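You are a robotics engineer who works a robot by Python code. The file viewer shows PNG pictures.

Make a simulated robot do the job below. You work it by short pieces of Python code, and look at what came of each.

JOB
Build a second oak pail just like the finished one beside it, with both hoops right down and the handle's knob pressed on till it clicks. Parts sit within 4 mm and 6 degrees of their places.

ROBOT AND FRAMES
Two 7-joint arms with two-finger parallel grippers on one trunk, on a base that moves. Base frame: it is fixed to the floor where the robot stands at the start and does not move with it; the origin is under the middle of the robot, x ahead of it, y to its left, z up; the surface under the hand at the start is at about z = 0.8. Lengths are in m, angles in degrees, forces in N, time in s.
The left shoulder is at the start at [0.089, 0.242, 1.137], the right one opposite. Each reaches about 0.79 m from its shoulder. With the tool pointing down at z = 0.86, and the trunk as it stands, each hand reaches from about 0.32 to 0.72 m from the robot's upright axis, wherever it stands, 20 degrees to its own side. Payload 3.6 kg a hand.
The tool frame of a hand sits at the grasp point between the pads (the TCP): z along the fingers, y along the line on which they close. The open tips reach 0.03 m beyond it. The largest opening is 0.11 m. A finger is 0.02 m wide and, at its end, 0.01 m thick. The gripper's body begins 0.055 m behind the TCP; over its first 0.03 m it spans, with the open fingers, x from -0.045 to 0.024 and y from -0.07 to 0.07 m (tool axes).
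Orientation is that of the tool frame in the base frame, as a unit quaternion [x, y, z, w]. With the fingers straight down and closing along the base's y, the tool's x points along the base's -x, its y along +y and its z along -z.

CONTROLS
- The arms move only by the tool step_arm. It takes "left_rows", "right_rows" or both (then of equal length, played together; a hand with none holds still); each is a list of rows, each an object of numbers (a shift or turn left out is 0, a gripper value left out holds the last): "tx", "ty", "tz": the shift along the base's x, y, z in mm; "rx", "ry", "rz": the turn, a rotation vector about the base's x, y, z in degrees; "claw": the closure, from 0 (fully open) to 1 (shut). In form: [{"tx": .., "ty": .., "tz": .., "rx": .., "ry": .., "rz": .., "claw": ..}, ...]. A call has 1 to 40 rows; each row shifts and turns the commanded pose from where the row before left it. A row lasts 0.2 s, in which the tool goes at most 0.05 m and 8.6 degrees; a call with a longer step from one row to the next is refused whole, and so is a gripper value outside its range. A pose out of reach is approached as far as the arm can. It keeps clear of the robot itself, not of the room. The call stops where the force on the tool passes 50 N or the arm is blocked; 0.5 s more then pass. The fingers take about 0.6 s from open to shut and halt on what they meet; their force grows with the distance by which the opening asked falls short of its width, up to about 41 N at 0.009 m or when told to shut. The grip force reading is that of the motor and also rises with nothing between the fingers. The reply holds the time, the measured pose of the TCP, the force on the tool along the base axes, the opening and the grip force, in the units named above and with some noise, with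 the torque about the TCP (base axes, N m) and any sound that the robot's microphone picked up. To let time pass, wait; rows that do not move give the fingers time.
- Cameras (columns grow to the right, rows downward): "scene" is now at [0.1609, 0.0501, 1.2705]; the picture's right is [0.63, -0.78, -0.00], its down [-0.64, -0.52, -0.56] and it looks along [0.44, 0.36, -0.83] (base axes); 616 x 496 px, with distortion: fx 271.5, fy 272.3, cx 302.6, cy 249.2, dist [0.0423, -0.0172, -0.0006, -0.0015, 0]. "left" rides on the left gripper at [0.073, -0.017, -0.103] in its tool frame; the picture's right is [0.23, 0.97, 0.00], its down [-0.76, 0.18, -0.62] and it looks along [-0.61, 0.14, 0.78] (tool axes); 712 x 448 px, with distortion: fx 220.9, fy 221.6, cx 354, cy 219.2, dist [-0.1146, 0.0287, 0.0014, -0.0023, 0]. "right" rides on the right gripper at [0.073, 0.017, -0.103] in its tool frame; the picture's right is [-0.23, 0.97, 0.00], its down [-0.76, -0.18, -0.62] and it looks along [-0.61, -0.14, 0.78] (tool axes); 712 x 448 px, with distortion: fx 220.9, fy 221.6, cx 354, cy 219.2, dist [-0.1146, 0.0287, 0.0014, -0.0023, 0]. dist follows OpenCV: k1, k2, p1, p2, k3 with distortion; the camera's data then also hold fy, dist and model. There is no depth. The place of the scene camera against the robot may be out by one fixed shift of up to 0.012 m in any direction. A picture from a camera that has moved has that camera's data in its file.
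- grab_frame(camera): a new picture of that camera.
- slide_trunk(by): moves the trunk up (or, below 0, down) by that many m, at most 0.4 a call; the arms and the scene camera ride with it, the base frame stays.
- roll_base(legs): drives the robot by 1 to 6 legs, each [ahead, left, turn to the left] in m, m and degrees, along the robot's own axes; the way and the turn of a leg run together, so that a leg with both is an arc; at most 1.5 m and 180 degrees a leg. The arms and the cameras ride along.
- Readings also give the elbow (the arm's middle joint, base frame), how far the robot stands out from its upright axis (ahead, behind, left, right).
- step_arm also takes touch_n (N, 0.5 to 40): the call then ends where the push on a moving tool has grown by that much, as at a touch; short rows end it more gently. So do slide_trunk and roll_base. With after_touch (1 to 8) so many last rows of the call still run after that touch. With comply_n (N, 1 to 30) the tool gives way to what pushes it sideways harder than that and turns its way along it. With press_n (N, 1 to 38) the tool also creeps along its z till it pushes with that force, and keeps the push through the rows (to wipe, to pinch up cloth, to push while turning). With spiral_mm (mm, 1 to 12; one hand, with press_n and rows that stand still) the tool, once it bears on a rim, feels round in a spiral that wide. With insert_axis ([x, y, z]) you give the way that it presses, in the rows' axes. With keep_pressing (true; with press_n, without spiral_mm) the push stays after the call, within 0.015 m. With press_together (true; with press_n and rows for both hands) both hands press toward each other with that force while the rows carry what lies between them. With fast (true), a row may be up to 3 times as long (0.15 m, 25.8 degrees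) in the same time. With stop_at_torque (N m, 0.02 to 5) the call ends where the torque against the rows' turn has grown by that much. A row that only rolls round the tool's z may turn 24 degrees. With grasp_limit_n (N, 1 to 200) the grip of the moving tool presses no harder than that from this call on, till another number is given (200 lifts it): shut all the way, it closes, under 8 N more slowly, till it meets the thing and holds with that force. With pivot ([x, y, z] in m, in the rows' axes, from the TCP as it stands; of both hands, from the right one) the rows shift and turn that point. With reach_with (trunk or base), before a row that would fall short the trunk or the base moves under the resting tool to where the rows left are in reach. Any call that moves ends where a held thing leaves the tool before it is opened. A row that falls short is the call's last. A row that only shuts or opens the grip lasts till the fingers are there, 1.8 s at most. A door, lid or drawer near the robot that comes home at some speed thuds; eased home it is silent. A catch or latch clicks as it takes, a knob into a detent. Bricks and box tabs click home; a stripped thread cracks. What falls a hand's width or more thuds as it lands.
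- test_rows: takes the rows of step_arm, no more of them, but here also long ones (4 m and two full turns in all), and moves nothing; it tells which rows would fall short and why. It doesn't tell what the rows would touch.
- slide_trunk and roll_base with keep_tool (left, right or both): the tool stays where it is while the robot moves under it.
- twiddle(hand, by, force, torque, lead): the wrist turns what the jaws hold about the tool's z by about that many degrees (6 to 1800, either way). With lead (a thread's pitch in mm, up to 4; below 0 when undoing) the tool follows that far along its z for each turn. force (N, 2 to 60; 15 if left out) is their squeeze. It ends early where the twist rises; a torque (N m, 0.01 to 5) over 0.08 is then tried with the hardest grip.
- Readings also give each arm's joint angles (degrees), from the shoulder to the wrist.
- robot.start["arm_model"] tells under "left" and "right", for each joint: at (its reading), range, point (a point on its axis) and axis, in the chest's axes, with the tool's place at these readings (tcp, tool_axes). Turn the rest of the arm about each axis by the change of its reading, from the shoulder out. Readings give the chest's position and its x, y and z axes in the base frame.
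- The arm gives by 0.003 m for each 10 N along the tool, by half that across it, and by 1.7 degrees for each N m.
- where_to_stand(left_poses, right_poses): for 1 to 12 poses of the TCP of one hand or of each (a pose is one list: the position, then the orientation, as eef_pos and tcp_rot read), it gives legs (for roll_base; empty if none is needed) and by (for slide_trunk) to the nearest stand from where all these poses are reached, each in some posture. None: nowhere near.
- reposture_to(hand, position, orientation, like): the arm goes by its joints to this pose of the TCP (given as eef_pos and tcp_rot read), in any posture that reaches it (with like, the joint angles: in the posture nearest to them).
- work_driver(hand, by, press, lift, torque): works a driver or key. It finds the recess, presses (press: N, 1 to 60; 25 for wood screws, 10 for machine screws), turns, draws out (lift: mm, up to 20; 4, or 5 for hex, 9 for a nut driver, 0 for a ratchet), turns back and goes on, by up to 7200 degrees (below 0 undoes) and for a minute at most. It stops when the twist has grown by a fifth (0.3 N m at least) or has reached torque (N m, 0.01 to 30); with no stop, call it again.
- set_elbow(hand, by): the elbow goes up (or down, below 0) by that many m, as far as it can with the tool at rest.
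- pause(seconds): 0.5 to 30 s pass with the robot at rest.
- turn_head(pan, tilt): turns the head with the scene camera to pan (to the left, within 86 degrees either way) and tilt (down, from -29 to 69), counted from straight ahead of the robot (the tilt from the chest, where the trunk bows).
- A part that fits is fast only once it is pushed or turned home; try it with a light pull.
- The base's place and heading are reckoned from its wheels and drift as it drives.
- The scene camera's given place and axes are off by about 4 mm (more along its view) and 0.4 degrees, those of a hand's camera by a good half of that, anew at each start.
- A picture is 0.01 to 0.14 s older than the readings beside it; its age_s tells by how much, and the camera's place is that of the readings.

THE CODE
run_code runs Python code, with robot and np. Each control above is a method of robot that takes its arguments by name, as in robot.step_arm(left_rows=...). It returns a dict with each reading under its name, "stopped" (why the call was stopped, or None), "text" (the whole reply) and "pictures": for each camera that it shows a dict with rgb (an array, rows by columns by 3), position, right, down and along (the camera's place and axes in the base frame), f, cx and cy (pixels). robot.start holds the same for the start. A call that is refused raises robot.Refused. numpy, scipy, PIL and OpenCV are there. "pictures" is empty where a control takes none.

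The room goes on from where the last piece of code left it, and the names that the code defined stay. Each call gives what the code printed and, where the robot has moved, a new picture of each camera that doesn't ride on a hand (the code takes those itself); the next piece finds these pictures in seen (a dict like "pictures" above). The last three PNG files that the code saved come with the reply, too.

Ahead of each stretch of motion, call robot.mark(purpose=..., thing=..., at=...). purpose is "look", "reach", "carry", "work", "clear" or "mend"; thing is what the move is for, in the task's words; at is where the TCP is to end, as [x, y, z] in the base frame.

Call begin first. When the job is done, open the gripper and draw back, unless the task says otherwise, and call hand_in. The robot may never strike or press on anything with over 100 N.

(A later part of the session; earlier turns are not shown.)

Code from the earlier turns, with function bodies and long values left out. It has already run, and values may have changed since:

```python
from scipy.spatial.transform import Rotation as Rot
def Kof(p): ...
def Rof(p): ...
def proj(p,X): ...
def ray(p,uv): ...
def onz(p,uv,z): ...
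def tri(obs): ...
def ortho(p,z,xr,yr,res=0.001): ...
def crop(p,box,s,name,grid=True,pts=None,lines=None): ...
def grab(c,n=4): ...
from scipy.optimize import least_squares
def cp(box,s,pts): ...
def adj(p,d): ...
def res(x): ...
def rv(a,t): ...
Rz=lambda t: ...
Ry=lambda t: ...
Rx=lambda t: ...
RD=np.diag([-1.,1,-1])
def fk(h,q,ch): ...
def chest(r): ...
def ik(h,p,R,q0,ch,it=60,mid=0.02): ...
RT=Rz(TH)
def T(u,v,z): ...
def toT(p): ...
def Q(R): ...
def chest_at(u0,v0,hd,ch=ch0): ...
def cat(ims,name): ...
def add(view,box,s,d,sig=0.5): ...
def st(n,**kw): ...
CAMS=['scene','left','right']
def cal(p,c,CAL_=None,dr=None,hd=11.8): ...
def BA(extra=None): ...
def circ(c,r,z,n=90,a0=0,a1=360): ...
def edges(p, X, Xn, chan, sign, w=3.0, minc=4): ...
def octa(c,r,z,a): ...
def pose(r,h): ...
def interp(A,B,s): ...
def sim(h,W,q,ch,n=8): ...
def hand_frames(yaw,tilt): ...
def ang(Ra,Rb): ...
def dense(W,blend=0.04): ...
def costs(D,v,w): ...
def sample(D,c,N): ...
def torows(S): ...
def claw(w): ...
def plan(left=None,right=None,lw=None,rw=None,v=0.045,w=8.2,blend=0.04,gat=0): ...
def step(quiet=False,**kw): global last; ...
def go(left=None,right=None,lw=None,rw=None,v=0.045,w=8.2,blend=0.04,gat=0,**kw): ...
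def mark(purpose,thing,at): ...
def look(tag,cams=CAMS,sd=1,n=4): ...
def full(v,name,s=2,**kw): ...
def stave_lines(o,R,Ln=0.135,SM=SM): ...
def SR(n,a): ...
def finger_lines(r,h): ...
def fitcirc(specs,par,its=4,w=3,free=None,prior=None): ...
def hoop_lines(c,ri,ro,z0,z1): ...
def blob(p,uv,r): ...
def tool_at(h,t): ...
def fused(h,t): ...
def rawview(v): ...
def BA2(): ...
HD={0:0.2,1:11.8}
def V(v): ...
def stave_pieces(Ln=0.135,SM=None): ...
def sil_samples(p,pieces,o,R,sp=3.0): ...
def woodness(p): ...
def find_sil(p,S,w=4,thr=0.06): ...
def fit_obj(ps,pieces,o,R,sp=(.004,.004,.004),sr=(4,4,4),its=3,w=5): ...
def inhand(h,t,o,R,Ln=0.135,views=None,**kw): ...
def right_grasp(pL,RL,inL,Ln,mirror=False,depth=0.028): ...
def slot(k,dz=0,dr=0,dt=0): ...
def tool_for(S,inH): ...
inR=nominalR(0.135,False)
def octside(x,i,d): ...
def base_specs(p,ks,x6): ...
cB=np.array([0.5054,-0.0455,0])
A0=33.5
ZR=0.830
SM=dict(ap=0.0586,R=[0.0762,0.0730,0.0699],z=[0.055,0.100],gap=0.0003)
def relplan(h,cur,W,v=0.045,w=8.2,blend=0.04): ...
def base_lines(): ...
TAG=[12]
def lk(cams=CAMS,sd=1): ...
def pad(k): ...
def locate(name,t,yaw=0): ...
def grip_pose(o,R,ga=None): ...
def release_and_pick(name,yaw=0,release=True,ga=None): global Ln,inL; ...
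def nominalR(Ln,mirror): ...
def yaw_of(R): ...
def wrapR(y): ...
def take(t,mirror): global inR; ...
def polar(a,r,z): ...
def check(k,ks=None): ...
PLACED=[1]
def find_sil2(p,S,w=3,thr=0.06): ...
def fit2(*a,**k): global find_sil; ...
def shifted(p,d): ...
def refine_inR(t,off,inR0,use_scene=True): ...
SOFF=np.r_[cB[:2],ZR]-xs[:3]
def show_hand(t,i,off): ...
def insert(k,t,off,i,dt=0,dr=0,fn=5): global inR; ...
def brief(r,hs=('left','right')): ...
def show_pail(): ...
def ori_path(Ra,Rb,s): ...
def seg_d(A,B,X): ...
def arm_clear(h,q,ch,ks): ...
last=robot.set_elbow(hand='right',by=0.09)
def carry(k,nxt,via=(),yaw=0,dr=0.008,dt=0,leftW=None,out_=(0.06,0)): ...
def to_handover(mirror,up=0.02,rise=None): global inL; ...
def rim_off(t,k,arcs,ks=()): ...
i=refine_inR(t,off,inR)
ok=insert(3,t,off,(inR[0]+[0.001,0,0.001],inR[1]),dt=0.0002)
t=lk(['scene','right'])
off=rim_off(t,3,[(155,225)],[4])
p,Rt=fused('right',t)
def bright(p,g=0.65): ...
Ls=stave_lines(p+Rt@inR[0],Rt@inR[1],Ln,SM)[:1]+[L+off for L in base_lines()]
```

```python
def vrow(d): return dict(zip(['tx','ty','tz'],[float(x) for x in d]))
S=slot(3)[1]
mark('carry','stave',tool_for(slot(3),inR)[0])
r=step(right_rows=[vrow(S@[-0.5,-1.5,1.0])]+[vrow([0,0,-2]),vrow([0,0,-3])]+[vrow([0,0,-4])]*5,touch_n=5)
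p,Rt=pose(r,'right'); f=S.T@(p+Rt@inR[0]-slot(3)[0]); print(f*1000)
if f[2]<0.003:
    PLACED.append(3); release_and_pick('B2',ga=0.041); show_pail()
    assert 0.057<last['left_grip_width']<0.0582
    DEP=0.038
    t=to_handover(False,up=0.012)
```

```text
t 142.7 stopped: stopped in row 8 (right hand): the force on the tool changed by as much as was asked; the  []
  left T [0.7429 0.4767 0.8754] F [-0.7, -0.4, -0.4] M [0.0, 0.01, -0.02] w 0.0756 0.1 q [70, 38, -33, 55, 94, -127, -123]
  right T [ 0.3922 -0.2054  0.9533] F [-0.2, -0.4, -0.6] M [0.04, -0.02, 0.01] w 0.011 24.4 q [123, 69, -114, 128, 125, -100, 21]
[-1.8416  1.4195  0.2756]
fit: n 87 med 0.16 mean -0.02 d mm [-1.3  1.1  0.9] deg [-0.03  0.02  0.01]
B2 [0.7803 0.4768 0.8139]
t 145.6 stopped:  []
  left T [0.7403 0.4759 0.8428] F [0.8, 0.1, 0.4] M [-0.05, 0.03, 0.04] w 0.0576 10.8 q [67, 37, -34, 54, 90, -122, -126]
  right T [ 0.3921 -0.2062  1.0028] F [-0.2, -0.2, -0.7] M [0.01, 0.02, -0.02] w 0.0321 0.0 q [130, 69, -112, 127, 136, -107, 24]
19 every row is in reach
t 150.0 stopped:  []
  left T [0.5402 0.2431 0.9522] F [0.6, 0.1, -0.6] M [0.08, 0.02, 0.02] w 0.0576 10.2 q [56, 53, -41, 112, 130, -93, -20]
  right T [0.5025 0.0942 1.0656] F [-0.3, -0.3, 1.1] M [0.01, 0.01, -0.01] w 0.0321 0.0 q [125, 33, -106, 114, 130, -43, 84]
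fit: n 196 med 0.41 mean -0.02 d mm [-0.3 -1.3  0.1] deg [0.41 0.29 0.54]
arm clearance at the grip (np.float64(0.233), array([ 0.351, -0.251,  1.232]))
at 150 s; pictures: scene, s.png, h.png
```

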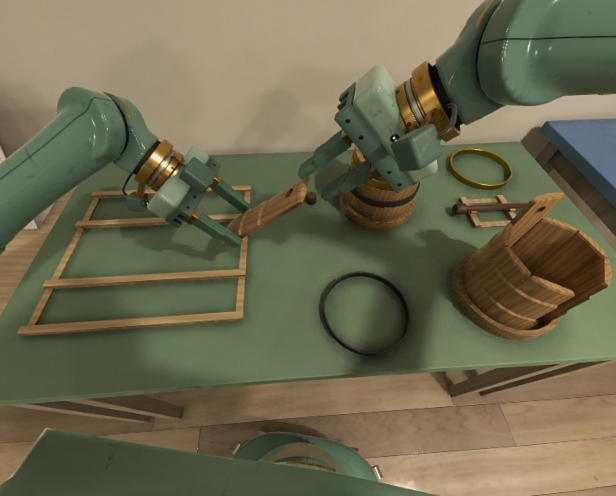

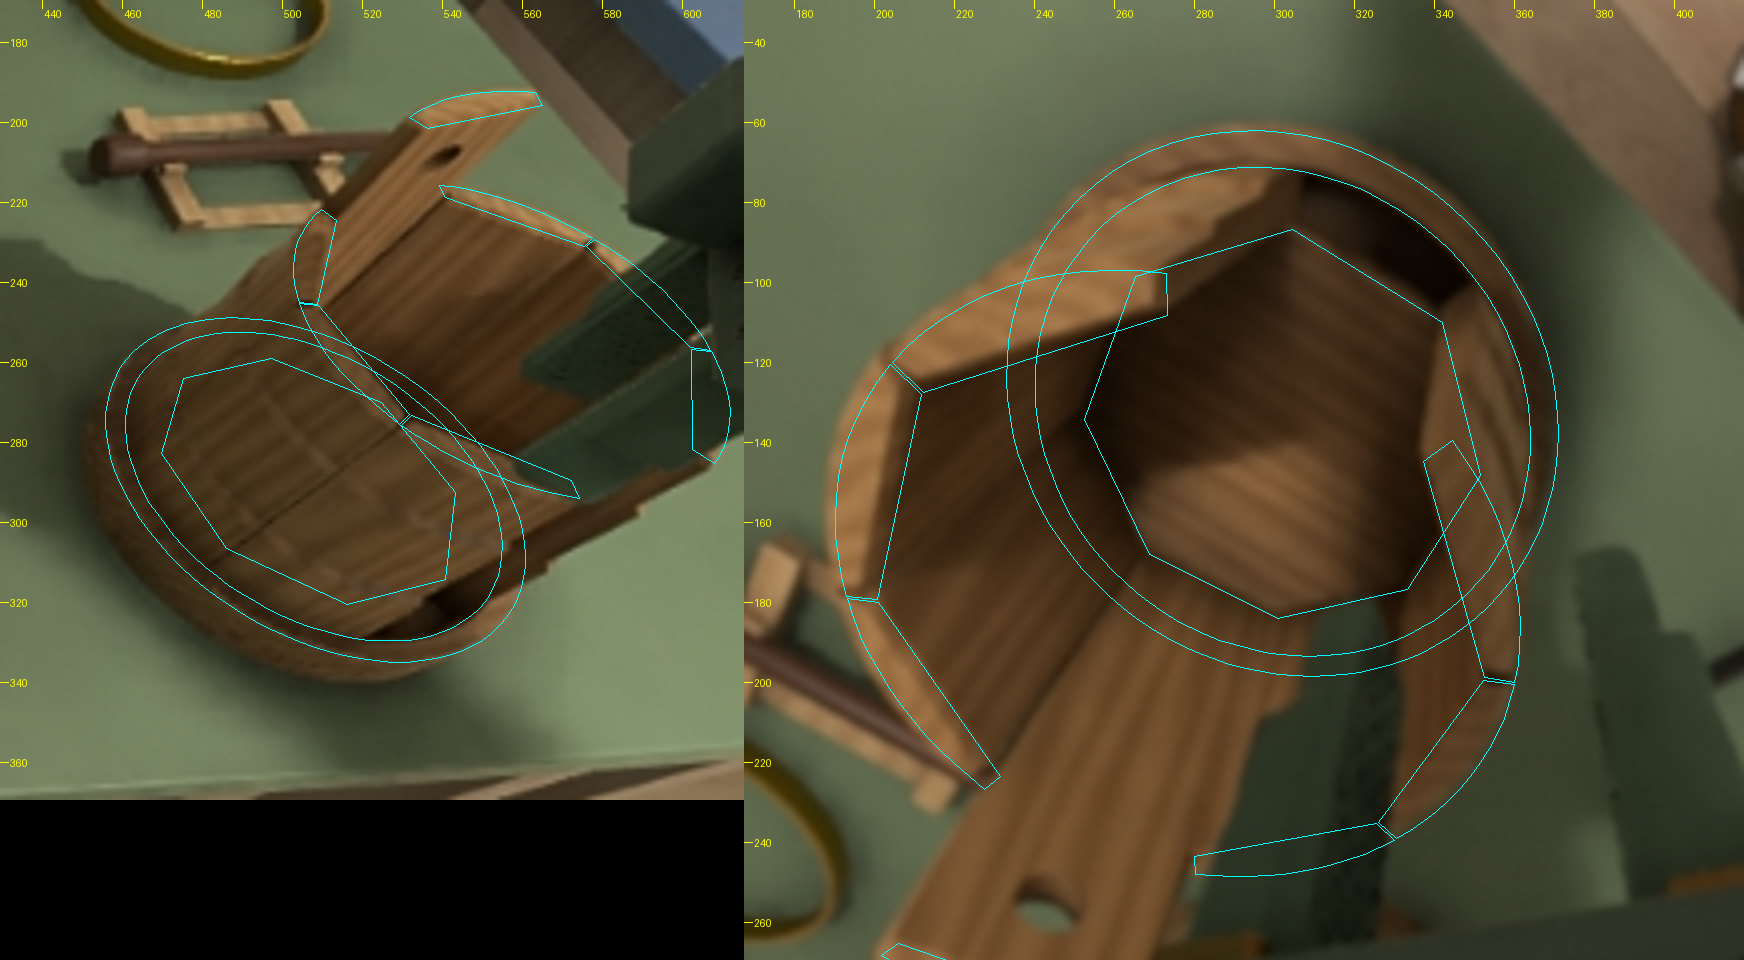

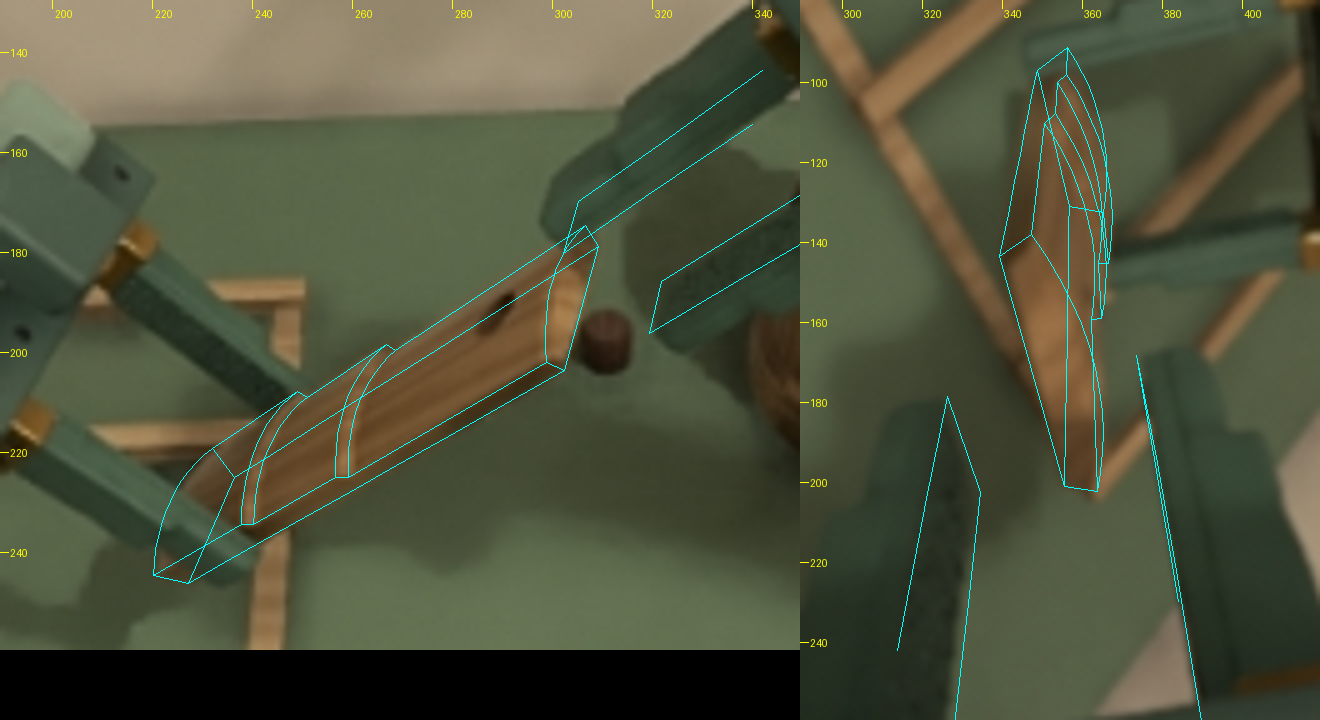

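```python
take(t,False)
RLw=RT@Rz(-80-11.5)@RD
t,off=carry(4,None,via=[T(0.42,-0.03,1.04),T(0.335,-0.15,1.03)],out_=(0.04,0.0),dr=0.012,leftW=[(np.array([0.30,0.50,0.96]),interp((0,pose(last,'left')[1]),(0,RLw),0.8)[1]),(np.array([0.285,0.50,0.92]),RLw)])
off=rim_off(t,4,[(195,275)],[])
i=refine_inR(t,off,inR); show_hand(t,i,off)
```

```text
t 152.5 stopped:  []
  left T [0.5397 0.2431 0.9525] F [-1.0, 0.1, 0.1] M [0.0, -0.15, -0.13] w 0.0576 10.0 q [55, 53, -40, 113, 130, -92, -20]
  right T [0.5095 0.1317 1.029 ] F [1.7, -0.7, -0.3] M [-0.07, -0.01, 0.05] w 0.0116 27.5 q [122, 26, -109, 112, 120, -34, 88]
rows 21 clear 0.018 zmin 0.843 every row is in reach
t 157.4 stopped:  []
  left T [0.4592 0.3462 0.918 ] F [-0.1, 0.1, 0.9] M [-0.01, -0.01, 0.0] w 0.0758 0.0 q [71, 65, -64, 139, 123, -122, 33]
  right T [ 0.3732 -0.2541  1.0131] F [-0.1, 0.0, -1.0] M [-0.01, -0.01, -0.02] w 0.0116 26.8 q [127, 78, -105, 126, 140, -118, -25]
elbows [0.3901 0.6249 1.0721] [ 0.1244 -0.3961  1.1725]
foot in slot axes [ 0.1 10.5 24.8]
off [-1.9  1.8  0. ] 0.295188287014572 26
fit: n 160 med 0.84 mean 0.1 d mm [-2.6  0.3  0.2] deg [ 0.18  1.09 -0.37]
foot shift in tool mm [ 6.1  0.8 -0.2]
at 157 s; pictures: scene, p.png, q.png, r.png
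```

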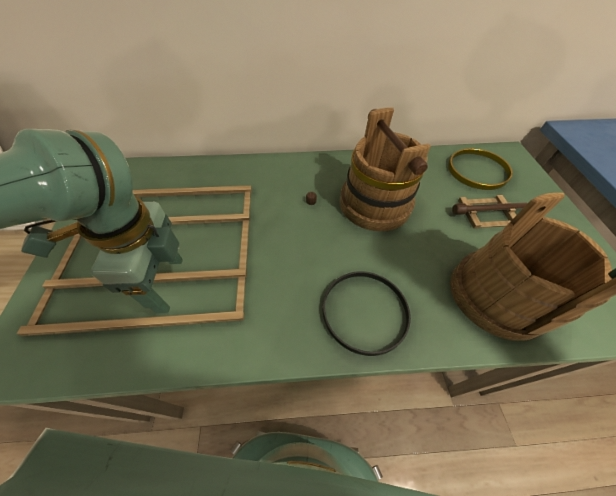

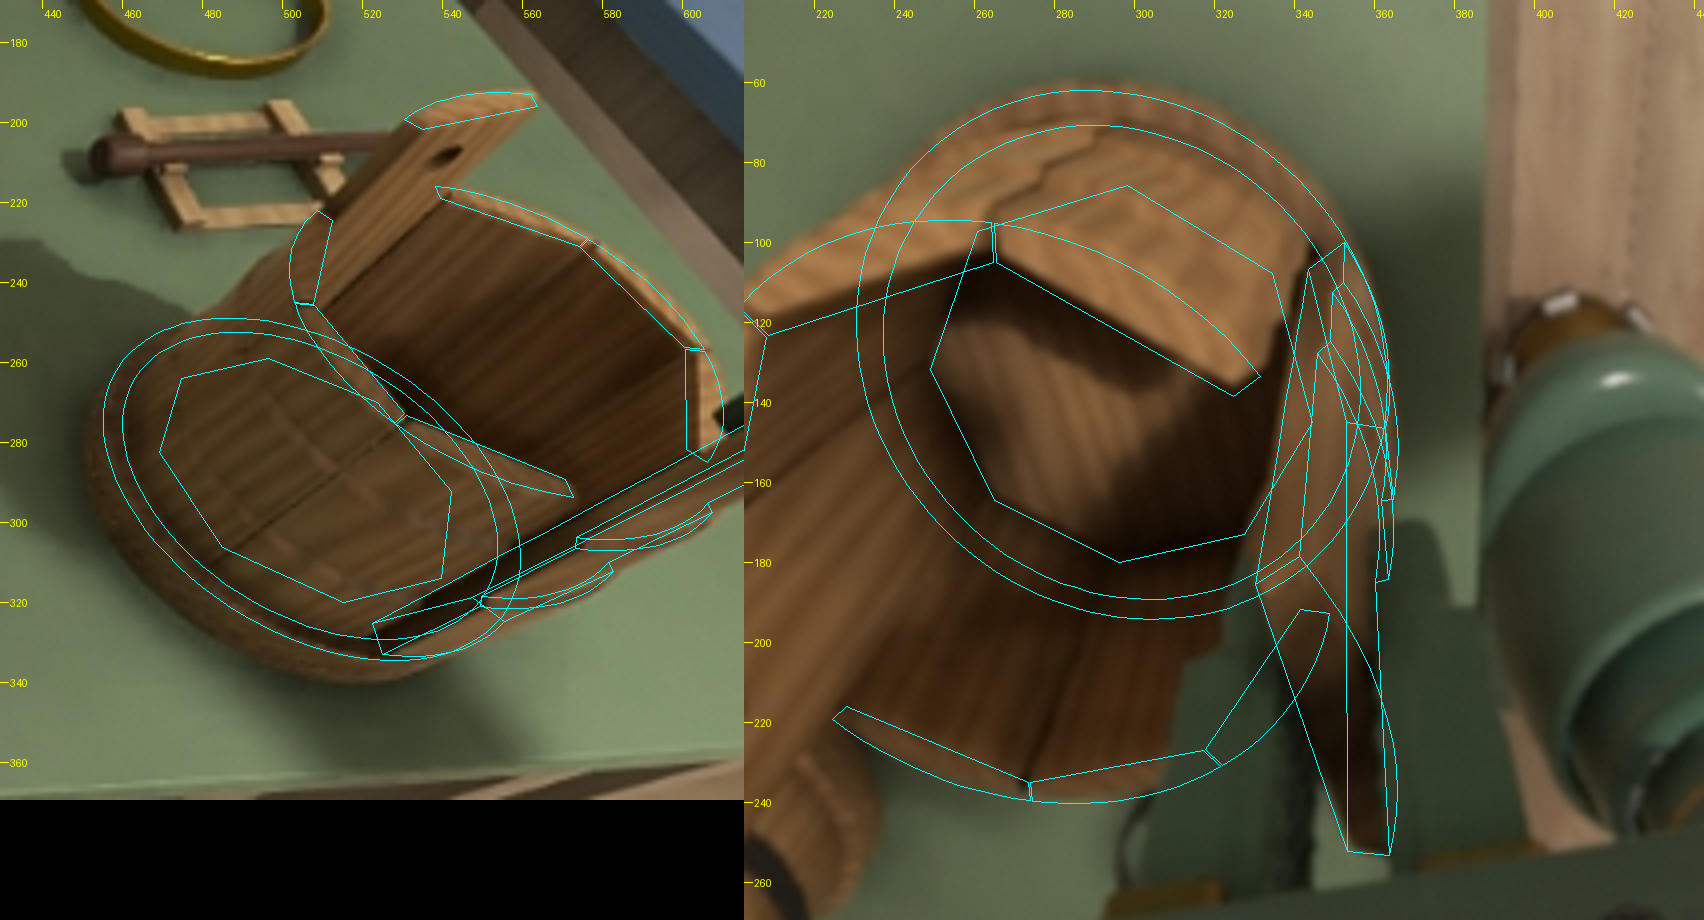

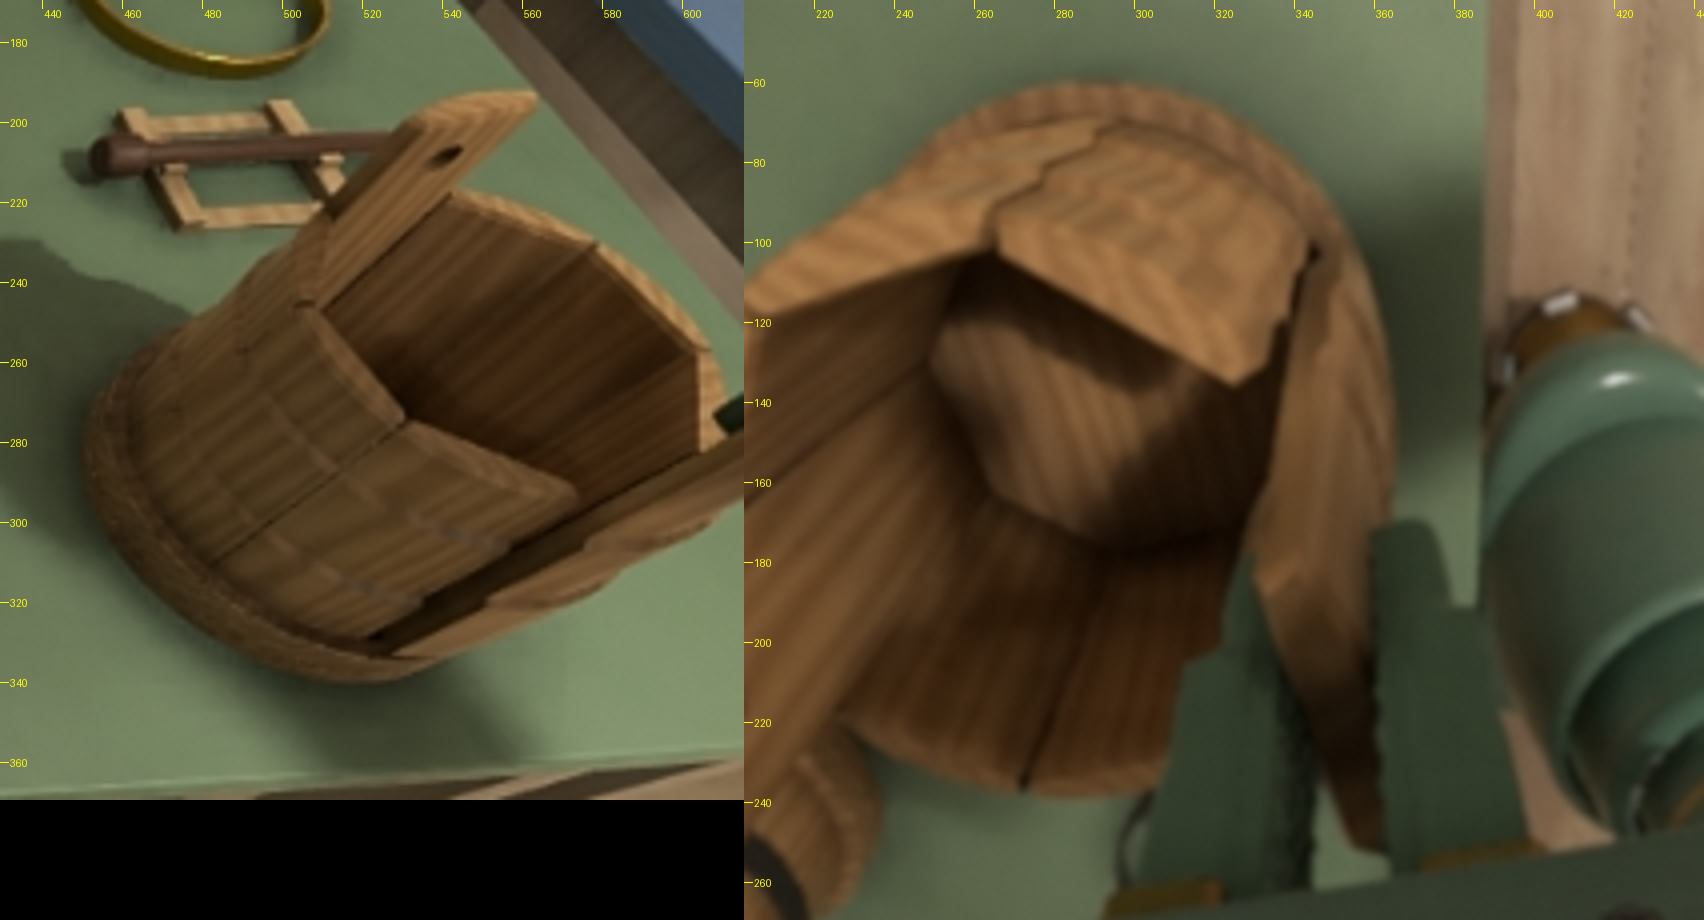

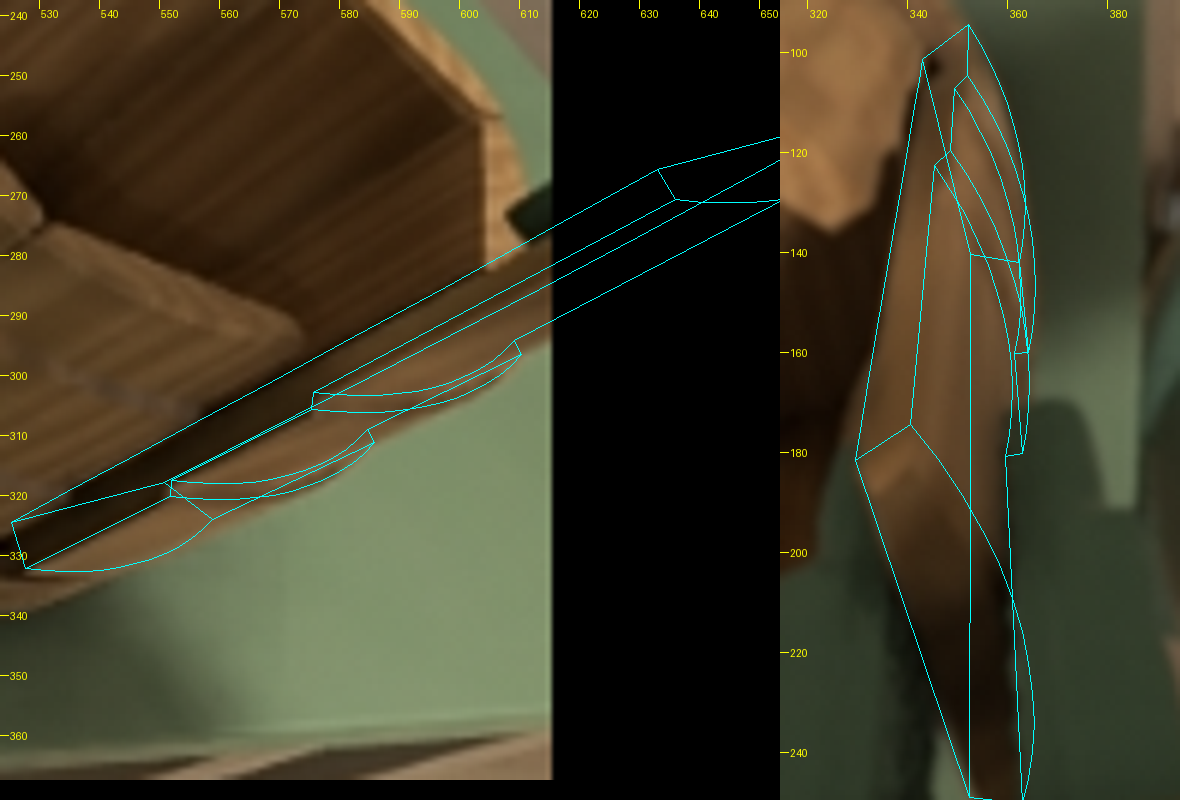

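```python
off=slot(4)[1]@[-0.0019,0.0008,0]
ok=insert(4,t,off,(inR[0]+[0.0004,0,0],inR[1]))
t=lk(['scene','right'])
cat([crop(bright(V('scene'+t)),(440,180,616,350),5,'b.png'),crop(bright(V('right'+t)),(200,50,390,260),4,'a.png')],'a.png')
```

```text
t 160.2 stopped: stopped in row 11 (right hand): the force on the tool changed by as much as was asked; the []
  left T [0.4591 0.3459 0.9183] F [0.6, -0.1, -0.6] M [-0.01, -0.01, -0.03] w 0.0758 0.1 q [72, 65, -64, 139, 123, -122, 33]
  right T [ 0.3827 -0.2553  0.9905] F [0.3, -0.1, -1.2] M [0.03, -0.02, 0.04] w 0.0116 27.2 q [123, 77, -105, 125, 134, -112, -28]
foot in slot axes [-2.6  0.6  1.5]
at 160 s; pictures: scene, b.png, a.png
```

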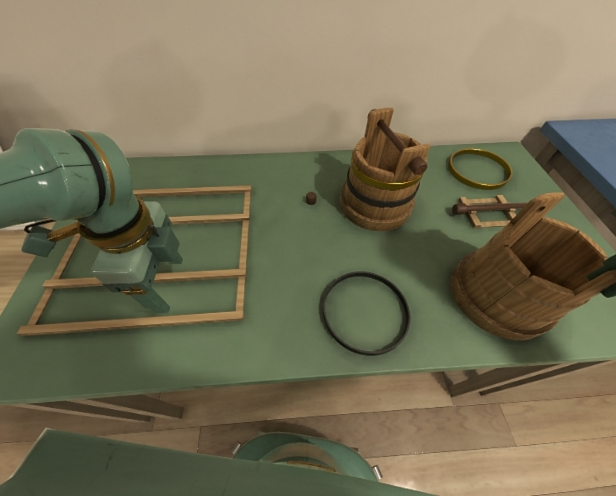

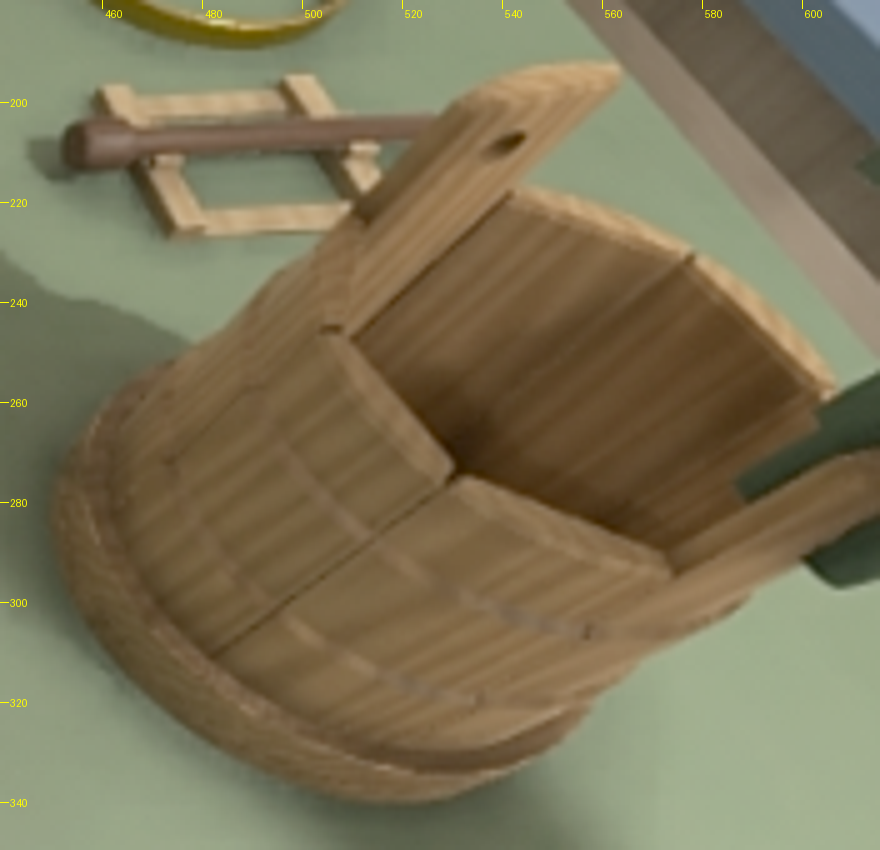

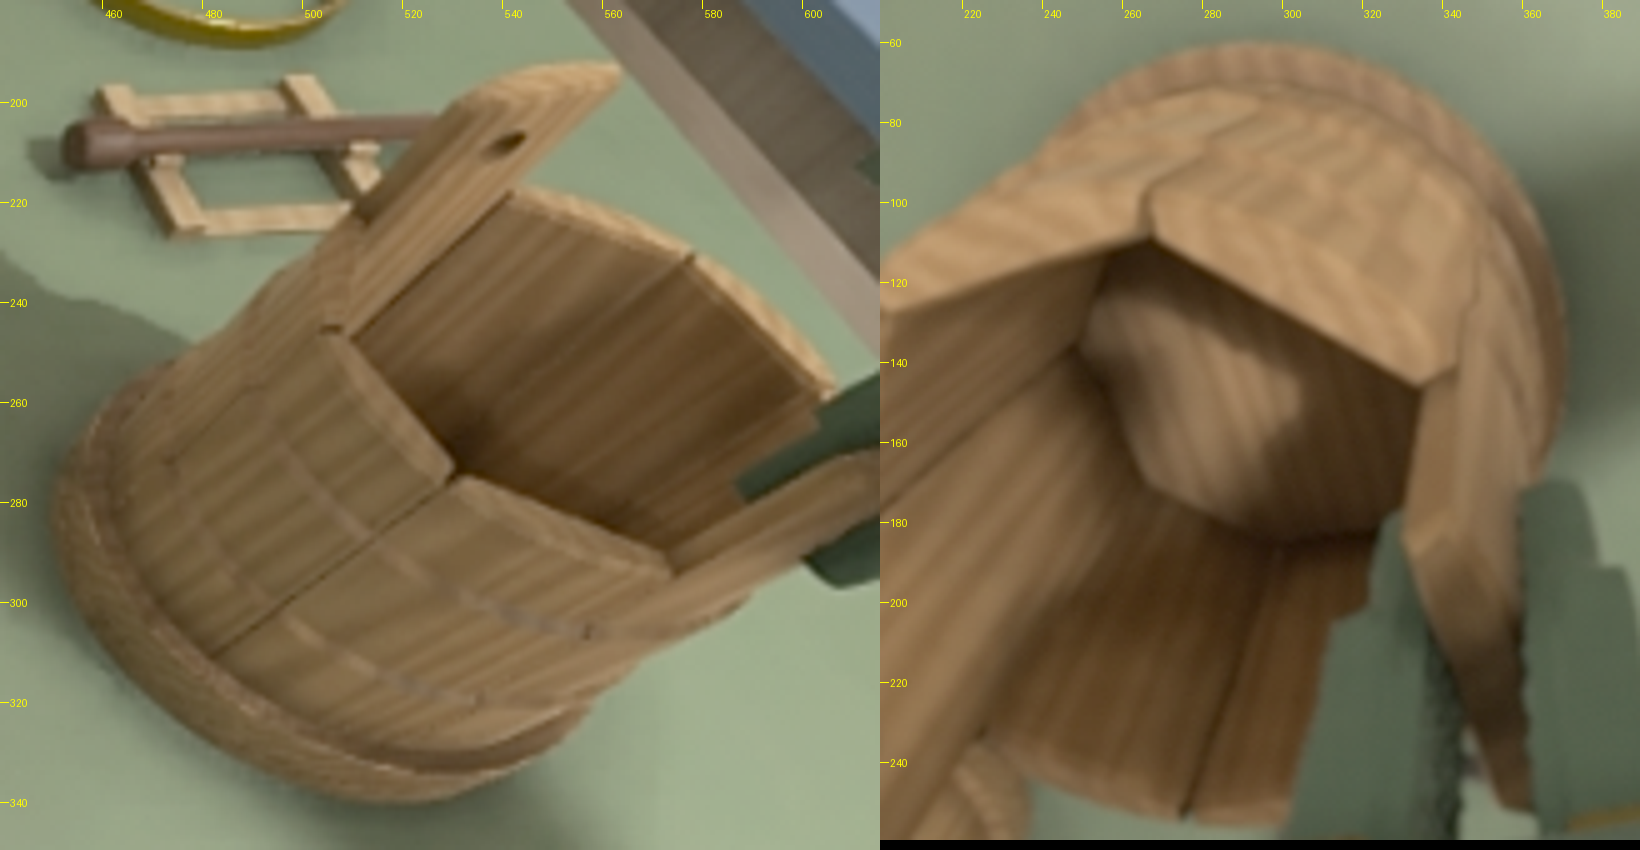

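```python
PLACED.append(4)
# black hoop: top-face edges seen low from the left hand, and from above
pts_in=cp((-130,0),6,[(782,85),(900,205),(1000,325),(1090,470),(1135,620),(1128,740),(1060,812),(900,852)])
pts_out=cp((-130,0),6,[(782,38),(900,165),(1000,282),(1100,430),(1170,610),(1160,745),(1070,842),(900,880)])
pts_bot=cp((-130,0),6,[(960,5),(1100,160),(1230,360),(1300,540),(1315,660)])
p2=V('left2'); p4=V('left4')
top4=cp((230,0),4,[(570,157),(700,200),(773,350),(640,473),(500,430),(415,290),(470,187)])
def f(x):
    r=[]
    r+=list(np.linalg.norm(onz(p2,pts_in,x[2])[:,:2]-x[:2],axis=1)-x[3])+list(np.linalg.norm(onz(p2,pts_out,x[2])[:,:2]-x[:2],axis=1)-x[4])+list(np.linalg.norm(onz(p2,pts_bot,x[5])[:,:2]-x[:2],axis=1)-x[4])
    r+=list(np.linalg.norm(onz(p4,top4,x[2])[:,:2]-x[:2],axis=1)-(x[3]+x[4])/2)
    r+=list(np.linalg.norm(onz(V('scene1'),cp((315-900/7,265),7,[(1220,47),(1450,125),(1565,365),(1480,560),(1300,612),(1080,520),(965,330),(1030,130)]),x[2])[:,:2]-x[:2],axis=1)-(x[3]+x[4])/2)
    return np.array(r)*1000
s=least_squares(f,[0.379,0.18,0.814,0.074,0.077,0.8]); HK=s.x; print('black',HK,toT(HK[:3]),s.fun.round(1))
ps=V('scene11')
Ls=[circ(HK,HK[3],HK[2]),circ(HK,HK[4],HK[2]),circ(HK,HK[4],HK[5])]
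crop(V('scene1'),(435,135,545,235),10,'a.png')
cM=T(0.699,-0.054,0)
Ls=[circ(cM,0.086,0.80),circ(cM,0.086,0.829),circ(cM,0.077,0.868),circ(cM,0.077,0.882),circ(cM,0.074,0.913),circ(cM,0.074,0.927),circ(cM,0.068,0.947)]
cat([crop(V('left1'),(0,150,180,310),5,'c.png',lines=Ls),crop(V('scene11'),(330,95,440,240),6,'c.png',lines=Ls)],'c.png')
print('knob',toT(tri([(V('scene1'),(311,198)),(V('left4'),(193.5,134)),(V('left1'),(166,206)),(V('right1'),(388,233)),(V('left0'),(306.3,218.7))])[0]))
```

```text
black [0.3874 0.1832 0.8143 0.0755 0.0784 0.7996] [0.4283 0.015  0.8143] [-0.8 -0.1  0.2  0.1 -0.7 -0.6 -0.9 -0.4 -0.2 -0.3 -0.  -0.  -0.4 -1.2
 -1.2  0.2 -0.2  0.6  0.1 -0.4 -0.2 -0.7  0.5 -2.1  2.3  2.   1.6 -0.6
 -0.1  1.3 -0.9  1.   0.5  0.   2.  -0.3]
knob [0.7192 0.0943 0.81  ]
at 160 s; pictures: a.png, c.png
```

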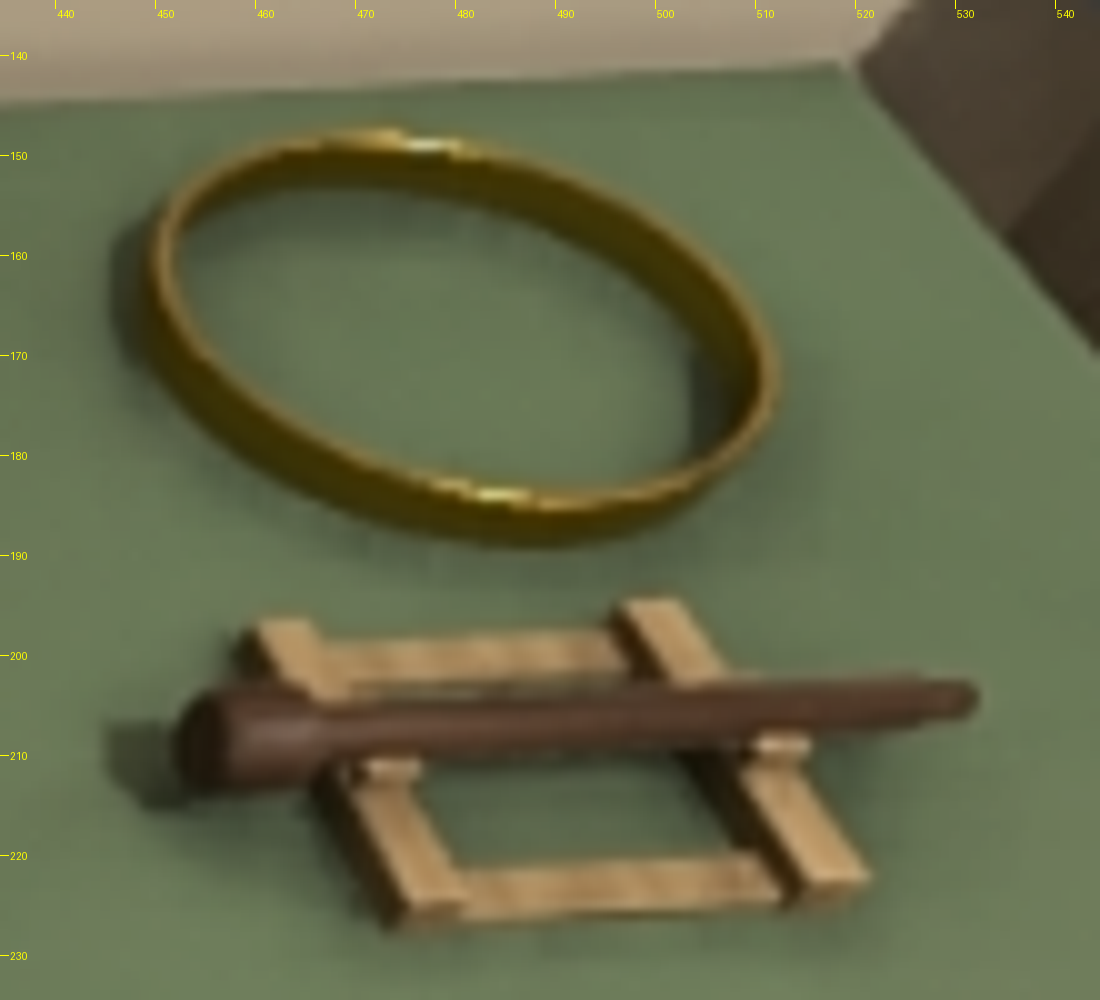

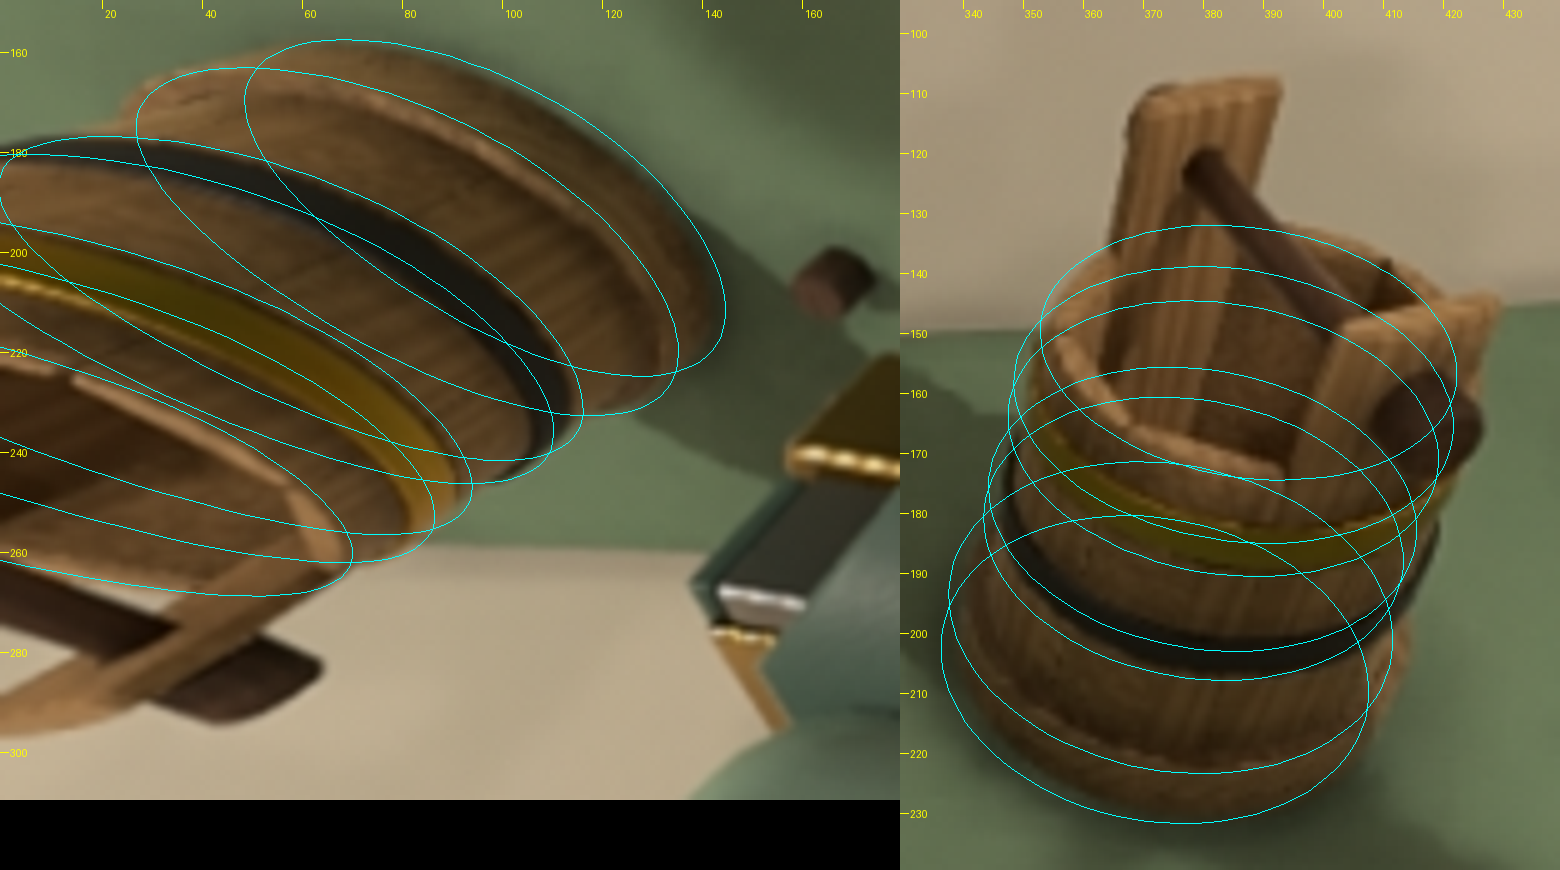

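```python
bp=onz(shifted(V('scene1'),SOFF),cp((435,135),10,[(163,260),(230,165),(380,138),(560,175),(710,270),(770,385),(700,472),(560,503),(380,470),(220,375)]),0.814)
s=least_squares(lambda x:np.linalg.norm(bp[:,:2]-x[:2],axis=1)-x[2],[0.86,0,0.07]); HB=s.x; print('brass',HB,toT([HB[0],HB[1],0]),s.fun.round(4))
print('handle',toT(onz(shifted(V('scene1'),SOFF),cp((435,135),10,[(200,745),(320,733),(915,703),(975,700)]),0.821)))
cK=T(0.428,0.014,0)
def sq_poses(c,z,al,d=0.0815):
    e=Rz(al)@[1,0,0.]; c=np.r_[c[:2],z]
    return (c+e*d,Rz(al-180)@RD),(c-e*d,Rz(al)@RD)
for u0,v0 in [(0.07,-0.13),(0.04,-0.13)]:
    ch=chest_at(u0,v0,23.3); print(u0,v0)
    W=[sq_poses(cK,0.833,A0+90),sq_poses(cK,1.045,A0+90),sq_poses(cB,1.045,A0+90),sq_poses(cB,0.90,A0+90)]
    for j,h in enumerate(['left','right']):
        q=ik(h,*W[0][j],last[h+'_joint angles'],ch,it=200); print(h,q[0].round(),q[1])
        for o in sim(h,[w[j] for w in W],q[0],ch): print('   ',o)
    q=ik('right',np.r_[HB[:2],0.837]+T(-0.072,0,0),RT@Rz(90)@RD,last['right_joint angles'],ch,it=200); print('brass',q[0].round(),q[1])
    q=ik('left',T(0.719,0.094,0.835),RT@RD,last['left_joint angles'],ch,it=200); print('knob',q[0].round(),q[1])
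```

```text
brass [ 0.8814 -0.0118  0.0738] [ 0.8049 -0.3595  0.    ] [-0.0006 -0.0002  0.0002  0.0005 -0.0005  0.0004 -0.0009  0.0002  0.0005
  0.0002]
handle [[ 0.6512 -0.2294  0.821 ]
 [ 0.6531 -0.2577  0.821 ]
 [ 0.6532 -0.3952  0.821 ]
 [ 0.6532 -0.4092  0.821 ]]
0.07 -0.13
left [  58.   58.  -69.  136.  101. -115.   31.] 3.253634711028614e-05
    ([112, 60, -78, 137, 152, -124, 44], np.float64(0.0), 3, [0.34, 0.37, 1.18])
    ([119, 8, -88, 109, 142, -107, 55], np.float64(0.0), 8, [0.46, 0.13, 1.24])
    ([100, 7, -98, 111, 117, -99, 55], np.float64(0.0), 25, [0.47, 0.12, 1.13])
right [  98.   -1. -108.  100.  109.  -86.   27.] 0.00011404944397458089
    ([120, 2, -90, 101, 142, -105, 31], np.float64(0.0), 22, [0.46, -0.36, 1.24])
    ([121, 51, -92, 127, 145, -114, 14], np.float64(0.0), 17, [0.37, -0.59, 1.21])
    ([98, 51, -97, 130, 114, -101, 10], np.float64(0.0), 14, [0.38, -0.6, 1.12])
brass [ 93.  18. -99.  40. 121. -92. -40.] 5.113833032094154e-05
knob [  81.   20.  -67.   49.  100. -108.   60.] 2.2003446440180257e-05
0.04 -0.13
left [  59.   55.  -67.  130.  103. -116.   28.] 3.6570036221658354e-05
    ([111, 58, -80, 131, 150, -125, 40], np.float64(0.0), 9, [0.32, 0.36, 1.17])
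    ([118, 8, -89, 103, 142, -109, 50], np.float64(0.0), 14, [0.43, 0.13, 1.23])
    ([99, 8, -97, 105, 117, -101, 49], np.float64(0.0), 25, [0.44, 0.13, 1.12])
right [  98.   -0. -107.   94.  110.  -87.   21.] 7.165932590500273e-05
    ([119, 2, -91, 95, 142, -107, 27], np.float64(0.0), 22, [0.43, -0.36, 1.23])
    ([119, 49, -92, 121, 144, -115, 10], np.float64(0.0), 20, [0.35, -0.59, 1.21])
    ([98, 49, -96, 123, 115, -102, 5], np.float64(0.0), 20, [0.35, -0.59, 1.12])
brass [ 89.   1. -46.   7.  75. -98. -57.] 0.011305116425606547
knob [  86.    8.  -65.   22.   95. -101.   43.] 0.00013875858136427793
at 160 s; pictures: none, as the robot has not moved
```

```python
pR,RR=pose(last,'right'); mark('clear','stave',pR+[0,0,0.065])
step(right_rows=[{'claw':claw(0.032)},{},{'tz':12,'claw':claw(0.06)},{'tz':22},{'tz':21},{'tz':10}])
t=show_pail()
mark('reach','black hoop',T(0.42,0.106,0.918))
last=robot.roll_base(legs=[[0.037,-0.312,11.5]]); brief(last); print(last['robot x, y, heading'],toT(np.r_[last['robot x, y, heading'][:2],0]))
HD[2]=last['robot x, y, heading'][2]; SD=2
def lk(cams=CAMS):
    TAG[0]+=1; t=str(TAG[0]); look(t,cams,SD,n=3); return t
t=lk(); tS2=t
def pail_lines():
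    Ls=[circ(cB,0.086,ZR)]
    for j in range(8): Ls+=[stave_lines(*slot(j),0.185 if j%4==0 else 0.135,SM)[5]]
    return Ls
Ls=pail_lines()+[circ(HK,0.077,0.814),circ(HB,0.0738,0.814)]
full('scene'+t,'a.png',lines=Ls); cat([crop(V('left'+t),(150,0,560,300),2,'b.png',lines=Ls),crop(V('right'+t),(150,0,560,300),2,'b.png',lines=Ls)],'b.png')
```

```text
t 162.2 stopped:  []
  left T [0.4592 0.3459 0.9182] F [0.5, 0.4, 0.6] M [-0.02, 0.0, 0.03] w 0.0758 0.2 q [72, 65, -64, 139, 123, -122, 33]
  right T [ 0.3814 -0.2561  1.0542] F [0.2, -0.1, 0.5] M [-0.01, 0.01, 0.02] w 0.0596 0.0 q [131, 76, -102, 122, 149, -125, -21]
t 164.4 stopped:  []
  left T [0.4182 0.102  0.9181] F [-0.7, 0.2, -0.9] M [-0.04, 0.02, -0.03] w 0.0758 0.0 q [72, 65, -64, 139, 123, -122, 33]
  right T [ 0.4641 -0.5007  1.0541] F [-0.2, 0.1, 0.2] M [0.01, -0.01, 0.01] w 0.0596 0.0 q [131, 76, -102, 122, 149, -125, -21]
[0.1198, -0.1141, 23.2] [ 0.0649 -0.1522  0.    ]
at 164 s; pictures: scene, s.png, a.png, b.png
```

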